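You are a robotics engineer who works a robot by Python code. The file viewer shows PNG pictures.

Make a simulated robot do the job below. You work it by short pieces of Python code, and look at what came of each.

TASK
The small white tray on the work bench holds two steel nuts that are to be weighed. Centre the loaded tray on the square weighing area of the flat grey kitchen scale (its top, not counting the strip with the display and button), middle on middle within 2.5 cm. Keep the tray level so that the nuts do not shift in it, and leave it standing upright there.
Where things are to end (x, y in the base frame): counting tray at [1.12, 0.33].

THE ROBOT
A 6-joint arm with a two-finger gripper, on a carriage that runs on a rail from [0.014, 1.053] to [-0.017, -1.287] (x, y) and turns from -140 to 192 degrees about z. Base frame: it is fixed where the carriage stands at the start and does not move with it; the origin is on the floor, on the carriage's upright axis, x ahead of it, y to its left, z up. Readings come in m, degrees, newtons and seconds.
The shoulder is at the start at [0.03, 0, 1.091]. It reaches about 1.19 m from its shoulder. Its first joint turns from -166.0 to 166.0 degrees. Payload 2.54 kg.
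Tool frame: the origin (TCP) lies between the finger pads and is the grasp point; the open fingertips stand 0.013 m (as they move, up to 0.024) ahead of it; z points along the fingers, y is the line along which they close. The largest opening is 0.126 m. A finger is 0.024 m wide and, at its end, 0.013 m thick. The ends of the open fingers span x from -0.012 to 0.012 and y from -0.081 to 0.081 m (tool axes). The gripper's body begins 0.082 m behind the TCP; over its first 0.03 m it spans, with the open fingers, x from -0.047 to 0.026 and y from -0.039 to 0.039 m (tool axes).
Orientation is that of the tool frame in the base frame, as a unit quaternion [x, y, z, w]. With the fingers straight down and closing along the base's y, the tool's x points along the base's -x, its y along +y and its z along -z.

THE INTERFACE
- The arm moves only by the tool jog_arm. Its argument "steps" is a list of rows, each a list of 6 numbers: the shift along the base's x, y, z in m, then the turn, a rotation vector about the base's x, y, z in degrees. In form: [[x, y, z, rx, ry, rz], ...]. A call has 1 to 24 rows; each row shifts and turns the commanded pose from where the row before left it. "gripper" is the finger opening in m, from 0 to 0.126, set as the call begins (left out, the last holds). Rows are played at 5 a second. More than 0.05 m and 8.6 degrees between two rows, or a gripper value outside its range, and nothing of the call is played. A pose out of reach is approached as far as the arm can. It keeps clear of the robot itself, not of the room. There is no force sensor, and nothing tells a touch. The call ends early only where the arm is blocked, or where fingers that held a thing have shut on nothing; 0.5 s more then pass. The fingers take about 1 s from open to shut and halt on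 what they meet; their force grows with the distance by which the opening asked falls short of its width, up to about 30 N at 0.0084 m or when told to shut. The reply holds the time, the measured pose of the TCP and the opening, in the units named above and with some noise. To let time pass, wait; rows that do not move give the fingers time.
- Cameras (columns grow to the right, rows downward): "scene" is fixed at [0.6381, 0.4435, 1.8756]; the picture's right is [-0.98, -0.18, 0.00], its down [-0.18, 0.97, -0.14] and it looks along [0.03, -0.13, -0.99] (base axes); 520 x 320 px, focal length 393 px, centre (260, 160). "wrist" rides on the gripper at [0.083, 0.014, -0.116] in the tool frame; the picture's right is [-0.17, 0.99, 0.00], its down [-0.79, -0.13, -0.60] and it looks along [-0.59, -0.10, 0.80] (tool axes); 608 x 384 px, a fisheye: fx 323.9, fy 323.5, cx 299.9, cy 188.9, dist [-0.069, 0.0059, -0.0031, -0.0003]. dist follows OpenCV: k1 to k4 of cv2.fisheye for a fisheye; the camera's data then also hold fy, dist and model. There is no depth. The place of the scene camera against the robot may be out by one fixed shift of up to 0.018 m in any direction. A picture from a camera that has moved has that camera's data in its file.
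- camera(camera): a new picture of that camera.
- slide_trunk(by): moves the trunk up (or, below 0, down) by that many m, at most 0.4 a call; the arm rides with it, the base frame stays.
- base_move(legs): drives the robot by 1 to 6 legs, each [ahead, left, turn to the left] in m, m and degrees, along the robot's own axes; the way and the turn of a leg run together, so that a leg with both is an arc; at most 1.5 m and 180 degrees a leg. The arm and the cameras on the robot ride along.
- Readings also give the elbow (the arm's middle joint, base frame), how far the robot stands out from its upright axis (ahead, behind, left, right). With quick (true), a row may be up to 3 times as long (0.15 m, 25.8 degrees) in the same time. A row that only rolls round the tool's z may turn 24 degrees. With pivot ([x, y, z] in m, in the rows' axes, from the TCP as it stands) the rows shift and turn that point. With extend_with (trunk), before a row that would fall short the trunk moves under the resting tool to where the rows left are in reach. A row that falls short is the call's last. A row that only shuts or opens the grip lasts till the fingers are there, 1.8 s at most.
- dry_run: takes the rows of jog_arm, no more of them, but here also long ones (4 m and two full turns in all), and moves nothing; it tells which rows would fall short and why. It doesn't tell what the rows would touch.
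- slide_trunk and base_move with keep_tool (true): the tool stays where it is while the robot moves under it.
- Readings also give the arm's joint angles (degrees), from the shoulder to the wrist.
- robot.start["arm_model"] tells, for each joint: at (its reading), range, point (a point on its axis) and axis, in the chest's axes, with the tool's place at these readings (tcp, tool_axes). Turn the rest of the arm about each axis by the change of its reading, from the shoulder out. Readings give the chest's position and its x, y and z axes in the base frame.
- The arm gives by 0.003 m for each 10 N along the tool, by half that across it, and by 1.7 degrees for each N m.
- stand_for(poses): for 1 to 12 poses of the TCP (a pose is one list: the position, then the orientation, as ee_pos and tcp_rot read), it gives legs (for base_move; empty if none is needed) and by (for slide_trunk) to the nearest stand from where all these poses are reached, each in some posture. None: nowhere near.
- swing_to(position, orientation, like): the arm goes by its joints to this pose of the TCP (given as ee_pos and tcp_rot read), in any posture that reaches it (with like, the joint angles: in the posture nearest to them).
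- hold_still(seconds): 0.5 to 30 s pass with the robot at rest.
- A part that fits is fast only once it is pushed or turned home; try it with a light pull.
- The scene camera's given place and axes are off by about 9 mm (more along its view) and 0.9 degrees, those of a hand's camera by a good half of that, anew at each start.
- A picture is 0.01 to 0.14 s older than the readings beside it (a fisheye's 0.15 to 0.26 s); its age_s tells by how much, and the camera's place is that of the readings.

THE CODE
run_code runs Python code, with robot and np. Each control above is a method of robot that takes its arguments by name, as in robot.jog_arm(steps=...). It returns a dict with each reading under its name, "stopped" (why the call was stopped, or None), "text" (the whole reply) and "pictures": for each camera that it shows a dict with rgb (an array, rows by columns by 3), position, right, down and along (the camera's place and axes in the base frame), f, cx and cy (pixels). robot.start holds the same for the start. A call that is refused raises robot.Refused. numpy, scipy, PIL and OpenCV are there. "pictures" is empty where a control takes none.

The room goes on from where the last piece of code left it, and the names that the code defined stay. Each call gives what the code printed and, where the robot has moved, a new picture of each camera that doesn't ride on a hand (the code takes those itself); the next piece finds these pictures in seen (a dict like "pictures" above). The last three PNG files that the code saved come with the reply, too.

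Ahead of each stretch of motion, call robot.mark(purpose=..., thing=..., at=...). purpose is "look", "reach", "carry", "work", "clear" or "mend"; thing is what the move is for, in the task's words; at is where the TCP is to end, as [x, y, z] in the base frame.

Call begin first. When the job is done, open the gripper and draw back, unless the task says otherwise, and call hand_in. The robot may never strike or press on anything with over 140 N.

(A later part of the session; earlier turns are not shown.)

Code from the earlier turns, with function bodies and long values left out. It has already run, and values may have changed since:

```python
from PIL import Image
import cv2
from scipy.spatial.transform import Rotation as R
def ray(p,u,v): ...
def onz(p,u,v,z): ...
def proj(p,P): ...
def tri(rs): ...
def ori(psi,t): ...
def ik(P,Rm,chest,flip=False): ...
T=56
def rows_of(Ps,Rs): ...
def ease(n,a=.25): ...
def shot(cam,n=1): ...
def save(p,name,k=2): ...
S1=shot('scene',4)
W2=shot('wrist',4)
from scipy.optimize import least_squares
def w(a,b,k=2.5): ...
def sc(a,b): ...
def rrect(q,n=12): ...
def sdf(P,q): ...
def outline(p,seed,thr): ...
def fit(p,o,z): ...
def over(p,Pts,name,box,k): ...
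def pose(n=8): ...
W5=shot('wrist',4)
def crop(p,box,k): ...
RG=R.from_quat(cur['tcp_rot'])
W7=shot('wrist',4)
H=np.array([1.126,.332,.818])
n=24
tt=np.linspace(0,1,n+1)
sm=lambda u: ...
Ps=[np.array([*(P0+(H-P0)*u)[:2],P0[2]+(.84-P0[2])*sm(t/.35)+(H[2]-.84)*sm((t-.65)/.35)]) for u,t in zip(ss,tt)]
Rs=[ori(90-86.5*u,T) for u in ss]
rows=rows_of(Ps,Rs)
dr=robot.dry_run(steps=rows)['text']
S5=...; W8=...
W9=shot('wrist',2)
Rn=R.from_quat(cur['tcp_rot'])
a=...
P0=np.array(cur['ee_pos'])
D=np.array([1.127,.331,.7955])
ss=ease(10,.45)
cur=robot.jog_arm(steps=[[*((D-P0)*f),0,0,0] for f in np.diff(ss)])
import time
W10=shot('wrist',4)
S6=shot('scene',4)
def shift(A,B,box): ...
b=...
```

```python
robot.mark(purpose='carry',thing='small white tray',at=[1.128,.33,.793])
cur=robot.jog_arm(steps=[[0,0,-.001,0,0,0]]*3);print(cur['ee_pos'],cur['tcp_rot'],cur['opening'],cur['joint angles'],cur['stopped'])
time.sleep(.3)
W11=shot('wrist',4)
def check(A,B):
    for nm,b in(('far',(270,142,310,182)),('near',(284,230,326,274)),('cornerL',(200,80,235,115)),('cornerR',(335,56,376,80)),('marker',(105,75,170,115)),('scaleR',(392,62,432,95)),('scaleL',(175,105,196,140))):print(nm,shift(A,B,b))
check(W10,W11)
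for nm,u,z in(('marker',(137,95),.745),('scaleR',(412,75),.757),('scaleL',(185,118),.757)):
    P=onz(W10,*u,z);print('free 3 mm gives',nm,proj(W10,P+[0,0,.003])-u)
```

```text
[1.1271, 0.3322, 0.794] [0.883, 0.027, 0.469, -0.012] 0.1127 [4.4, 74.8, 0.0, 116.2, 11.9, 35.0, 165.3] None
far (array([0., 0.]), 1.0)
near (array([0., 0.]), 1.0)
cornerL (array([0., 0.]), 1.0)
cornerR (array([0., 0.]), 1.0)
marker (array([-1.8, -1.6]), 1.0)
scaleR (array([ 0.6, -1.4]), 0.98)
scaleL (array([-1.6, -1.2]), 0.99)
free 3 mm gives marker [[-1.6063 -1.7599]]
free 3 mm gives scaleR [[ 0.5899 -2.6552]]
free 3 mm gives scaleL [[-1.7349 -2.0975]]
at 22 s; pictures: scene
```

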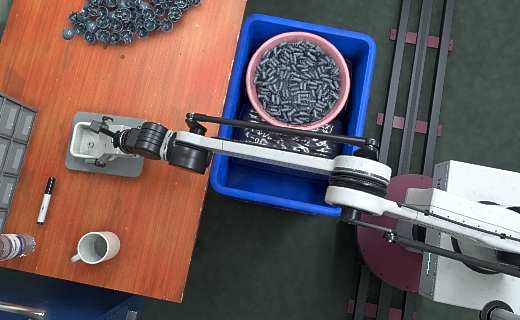

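```python
def ego(A,B,Ptcp):
    ga,gb=[cv2.cvtColor(p['rgb'],cv2.COLOR_RGB2GRAY) for p in(A,B)]
    gb=np.clip(gb*(ga.mean()/gb.mean()),0,255).astype(np.uint8)
    m=np.zeros_like(ga);m[70:370,58:120]=255;m[65:200,58:170]=255;m[25:50,180:540]=255;m[5:160,455:545]=255;m[100:360,495:580]=255
    a=cv2.goodFeaturesToTrack(ga,80,.0005,8,mask=m);b,st,_=cv2.calcOpticalFlowPyrLK(ga,gb,a,None,winSize=(15,15),maxLevel=1)
    a,b=a[st[:,0]==1,0],b[st[:,0]==1,0];P=np.array([onz(A,*u,.737) for u in a])
    f=least_squares(lambda q:(proj(A,R.from_rotvec(q[3:]).inv().apply(P-Ptcp-q[:3])+Ptcp)-b).ravel(),np.zeros(6),loss='soft_l1',f_scale=.15,x_scale=.001)
    return f.x[:3],np.degrees(f.x[3:]),np.median(abs(f.fun)),len(a)
print(ego(W10,W11,np.array([1.1288,.3302,.7965])))
```

```text
(array([ 0.0005,  0.0001, -0.0021]), array([-0.1959,  0.1839,  0.0317]), np.float64(0.05352949742601254), 80)
at 22 s; pictures: none, as the robot has not moved
```

```python
robot.mark(purpose='carry',thing='small white tray',at=[1.128,.331,.792])
cur=robot.jog_arm(steps=[[0,0,-.001,0,0,0]]*2);print(cur['ee_pos'],cur['tcp_rot'],cur['opening'],cur['joint angles'],cur['stopped'])
time.sleep(.3)
W12=shot('wrist',4);check(W11,W12);print(ego(W11,W12,np.array([1.1271,.3322,.794])))
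```

```text
[1.1266, 0.3322, 0.794] [0.883, 0.027, 0.468, -0.011] 0.1127 [4.4, 74.7, 0.0, 116.3, 11.9, 35.1, 165.3] None
far (array([0., 0.]), 1.0)
near (array([0., 0.]), 1.0)
cornerL (array([0., 0.]), 1.0)
cornerR (array([0., 0.]), 1.0)
marker (array([-0.4, -0.8]), 1.0)
scaleR (array([-0.2, -1.2]), 0.99)
scaleL (array([-0.4, -0.8]), 0.99)
(array([-0.0002,  0.    , -0.0003]), array([-0.0477,  0.1963,  0.0069]), np.float64(0.04026803123647227), 80)
at 23 s; pictures: scene
```

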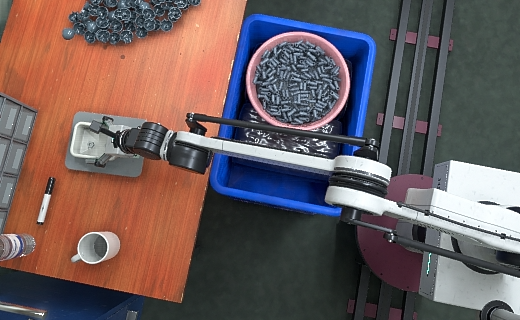

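```python
P0=np.array(cur['ee_pos']);E=np.array([.98,.323,.91])
C=P0+[-.03,-.002,.08]
ss=ease(13,.4);Ps=[(1-u)**2*P0+2*u*(1-u)*C+u*u*E for u in ss]
rows=rows_of(Ps,[R.identity()]*len(Ps));print(robot.dry_run(steps=rows)['text'])
robot.mark(purpose='clear',thing='small white tray',at=list(E))
cur=robot.jog_arm(steps=[[0]*6],gripper=.126);print(cur['ee_pos'],cur['opening'])
W13=shot('wrist',2);save(W13,'w13.png',2)
if cur['opening']>.121:
    cur=robot.jog_arm(steps=rows);print(cur['text'])
    time.sleep(.3)
    W14=shot('wrist',4);save(W14,'w14.png',2.5);S7=shot('scene',4);crop(S7,(50,90,200,200),8).save('a.png')
```

```text
every row is in reach
[1.128, 0.3325, 0.7904] 0.1248
time: 26.6
ee_pos: [0.9817, 0.3227, 0.9062]
tcp_rot: [0.883, 0.028, 0.469, -0.012]
opening: 0.1248
joint angles: [6.0, 47.7, 0.0, 128.0, 14.1, 35.3, 162.5]
elbow: [0.3671, 0.3601, 1.2919]
joints allow a turn about the tool's z of: [10.0, -330.0]
trunk travel left (down, up): [-0.212, 0.278]
robot x, y, heading: [0.009, 0.3938, -0.7]
stands out: [0.999, 0.238, 0.886, 1.915]
chest position: [0.0052, 0.3976, 0.9912]
chest axes: [[1.0, -0.0081, 0.0], [0.0081, 1.0, 0.0], [0.0, 0.0, 1.0]]
at 27 s; pictures: scene, w13.png, w14.png, a.png
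```

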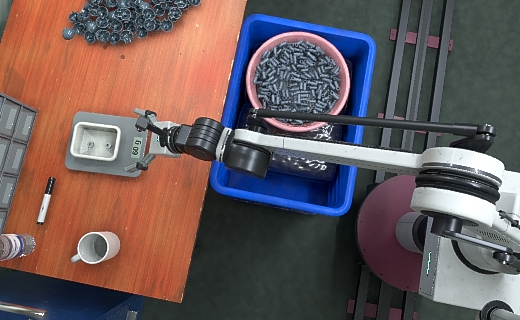

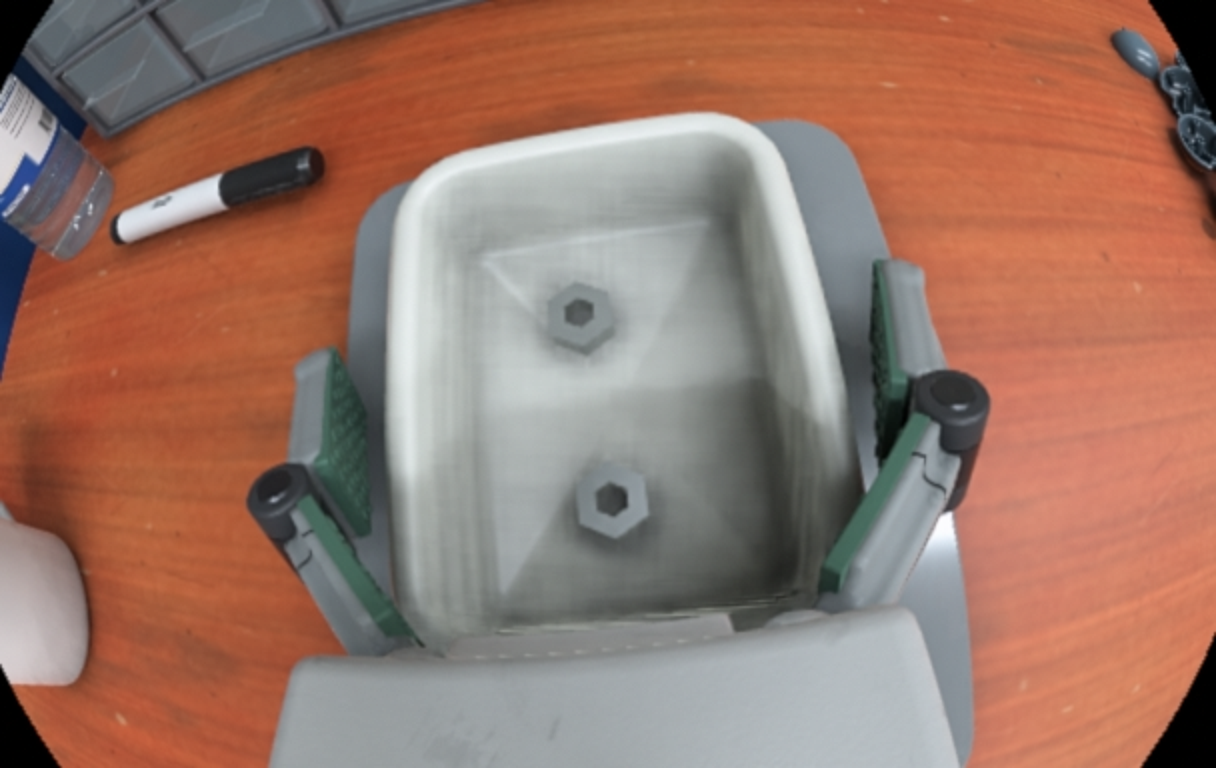

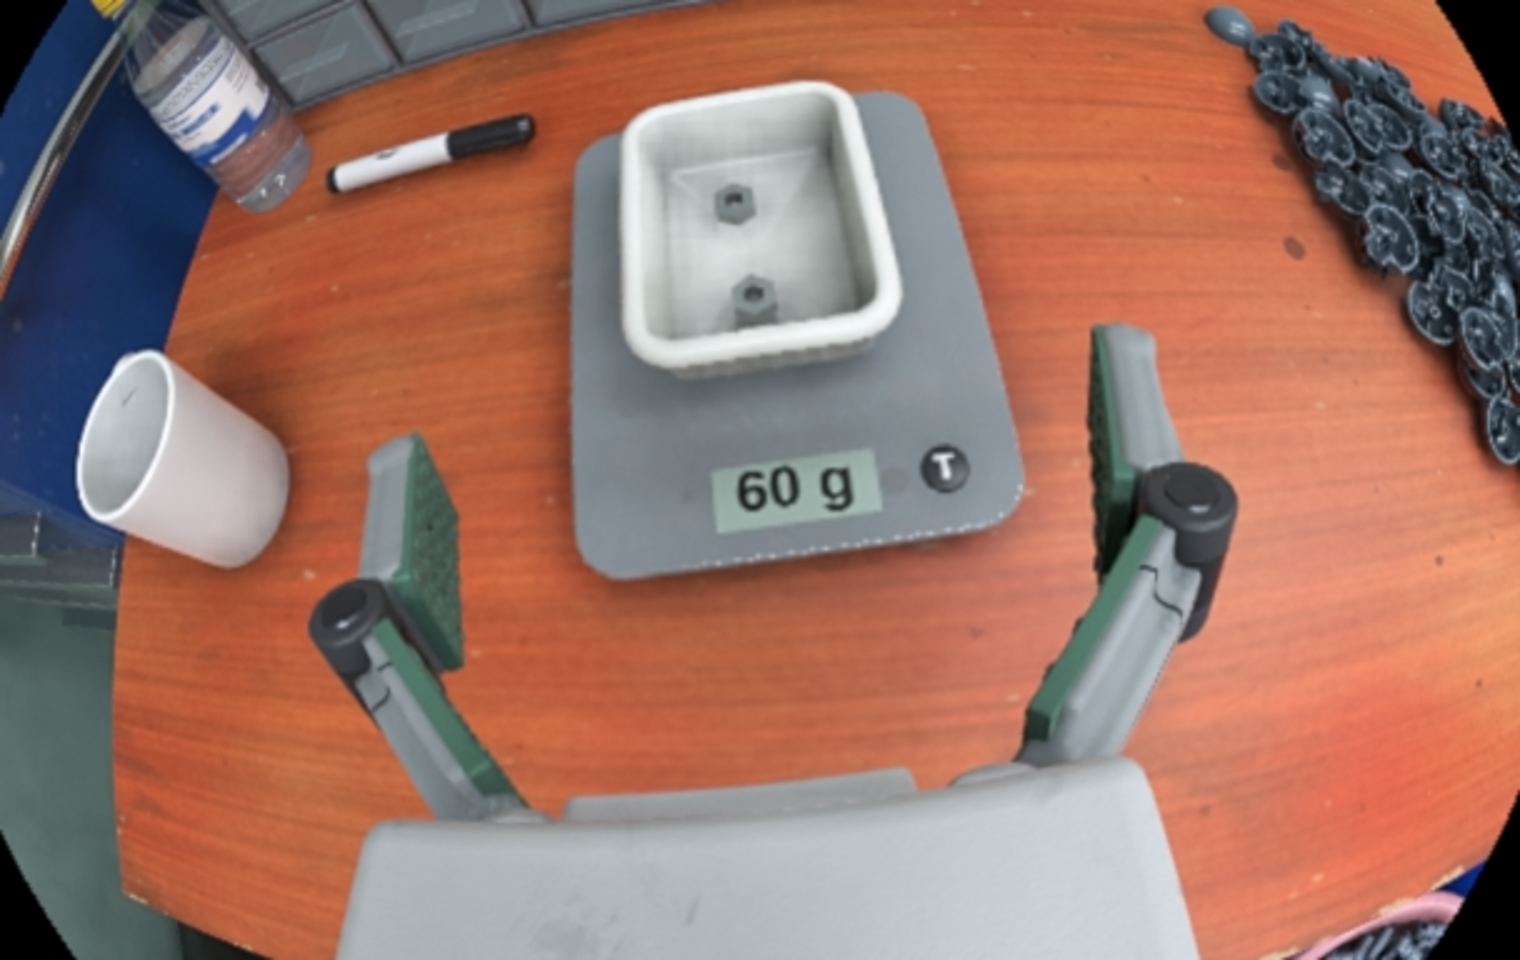

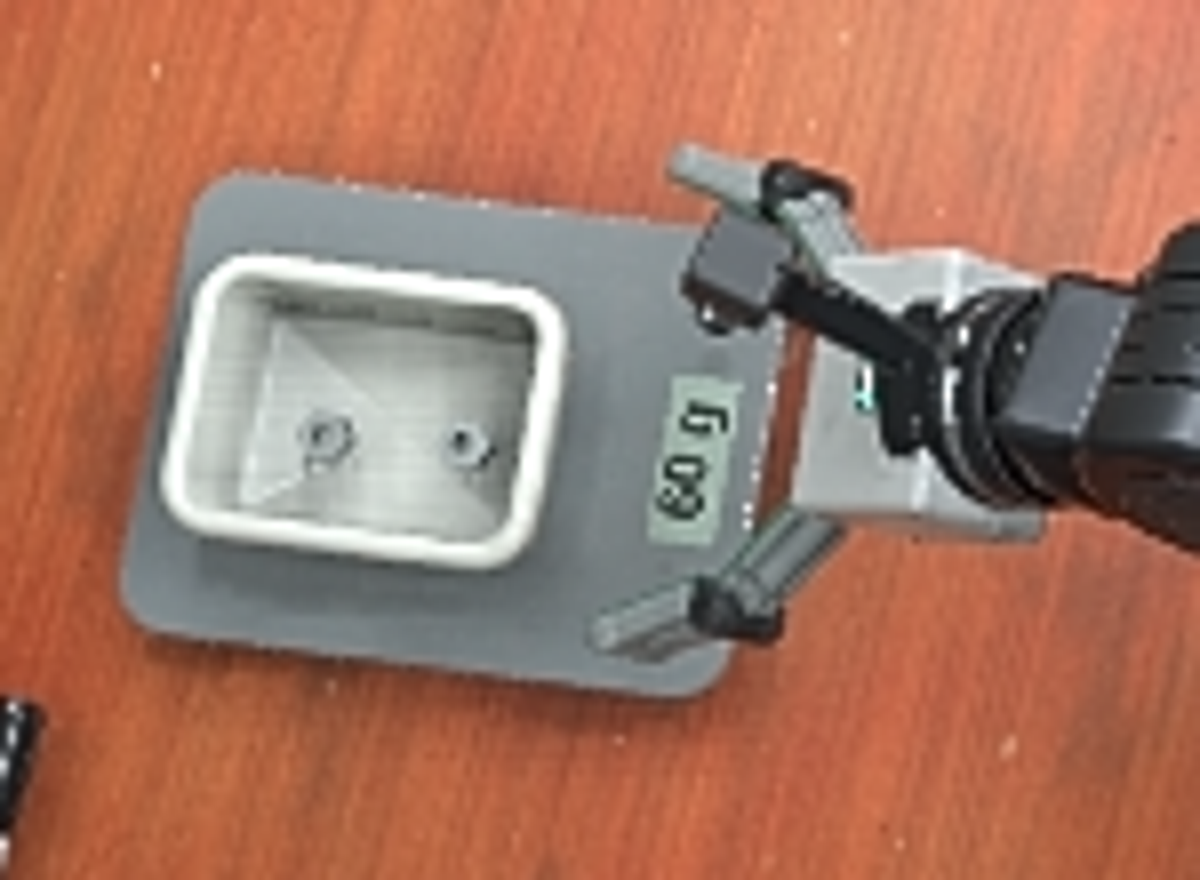

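```python
def fit2(p,o,z,q0):
    P=np.array([onz(p,*u,z) for u in o]);return least_squares(lambda q:sdf(P,q),q0,loss='cauchy',f_scale=.002).x
g=cv2.resize(S1['rgb'],None,fx=6,fy=6,interpolation=cv2.INTER_CUBIC).astype(int)
cs,_=cv2.findContours(((g[...,0]-g[...,2])<55).astype(np.uint8),cv2.RETR_LIST,cv2.CHAIN_APPROX_NONE)
c=min([c for c in cs if cv2.pointPolygonTest(c,(600,860),False)>0],key=cv2.contourArea)
qs=fit2(S1,(c[::6,0]+.5)/6-.5,.757,[1.11,.327,.218,.17,.02,3])
qt=fit2(S7,outline(S7,(96,141),185),.797,[1.125,.33,.13,.1,.02,3])
a=np.radians(qs[5]);mid=qs[:2]+(qs[2]-qs[3])/2*np.array([np.cos(a),np.sin(a)])
print('scale',qs,'square middle',mid,'tray',qt,'offset',np.linalg.norm(qt[:2]-mid),'from stated',np.linalg.norm(qt[:2]-[1.12,.33]))
```

```text
scale [1.1107 0.3269 0.2251 0.1744 0.0243 3.4141] square middle [1.136  0.3284] tray [1.128  0.3277 0.131  0.0991 0.0202 3.3503] offset 0.007950940159062631 from stated 0.008377234841738421
at 27 s; pictures: none, as the robot has not moved
```

Request:
hand_in()

```text
Handed in.
```

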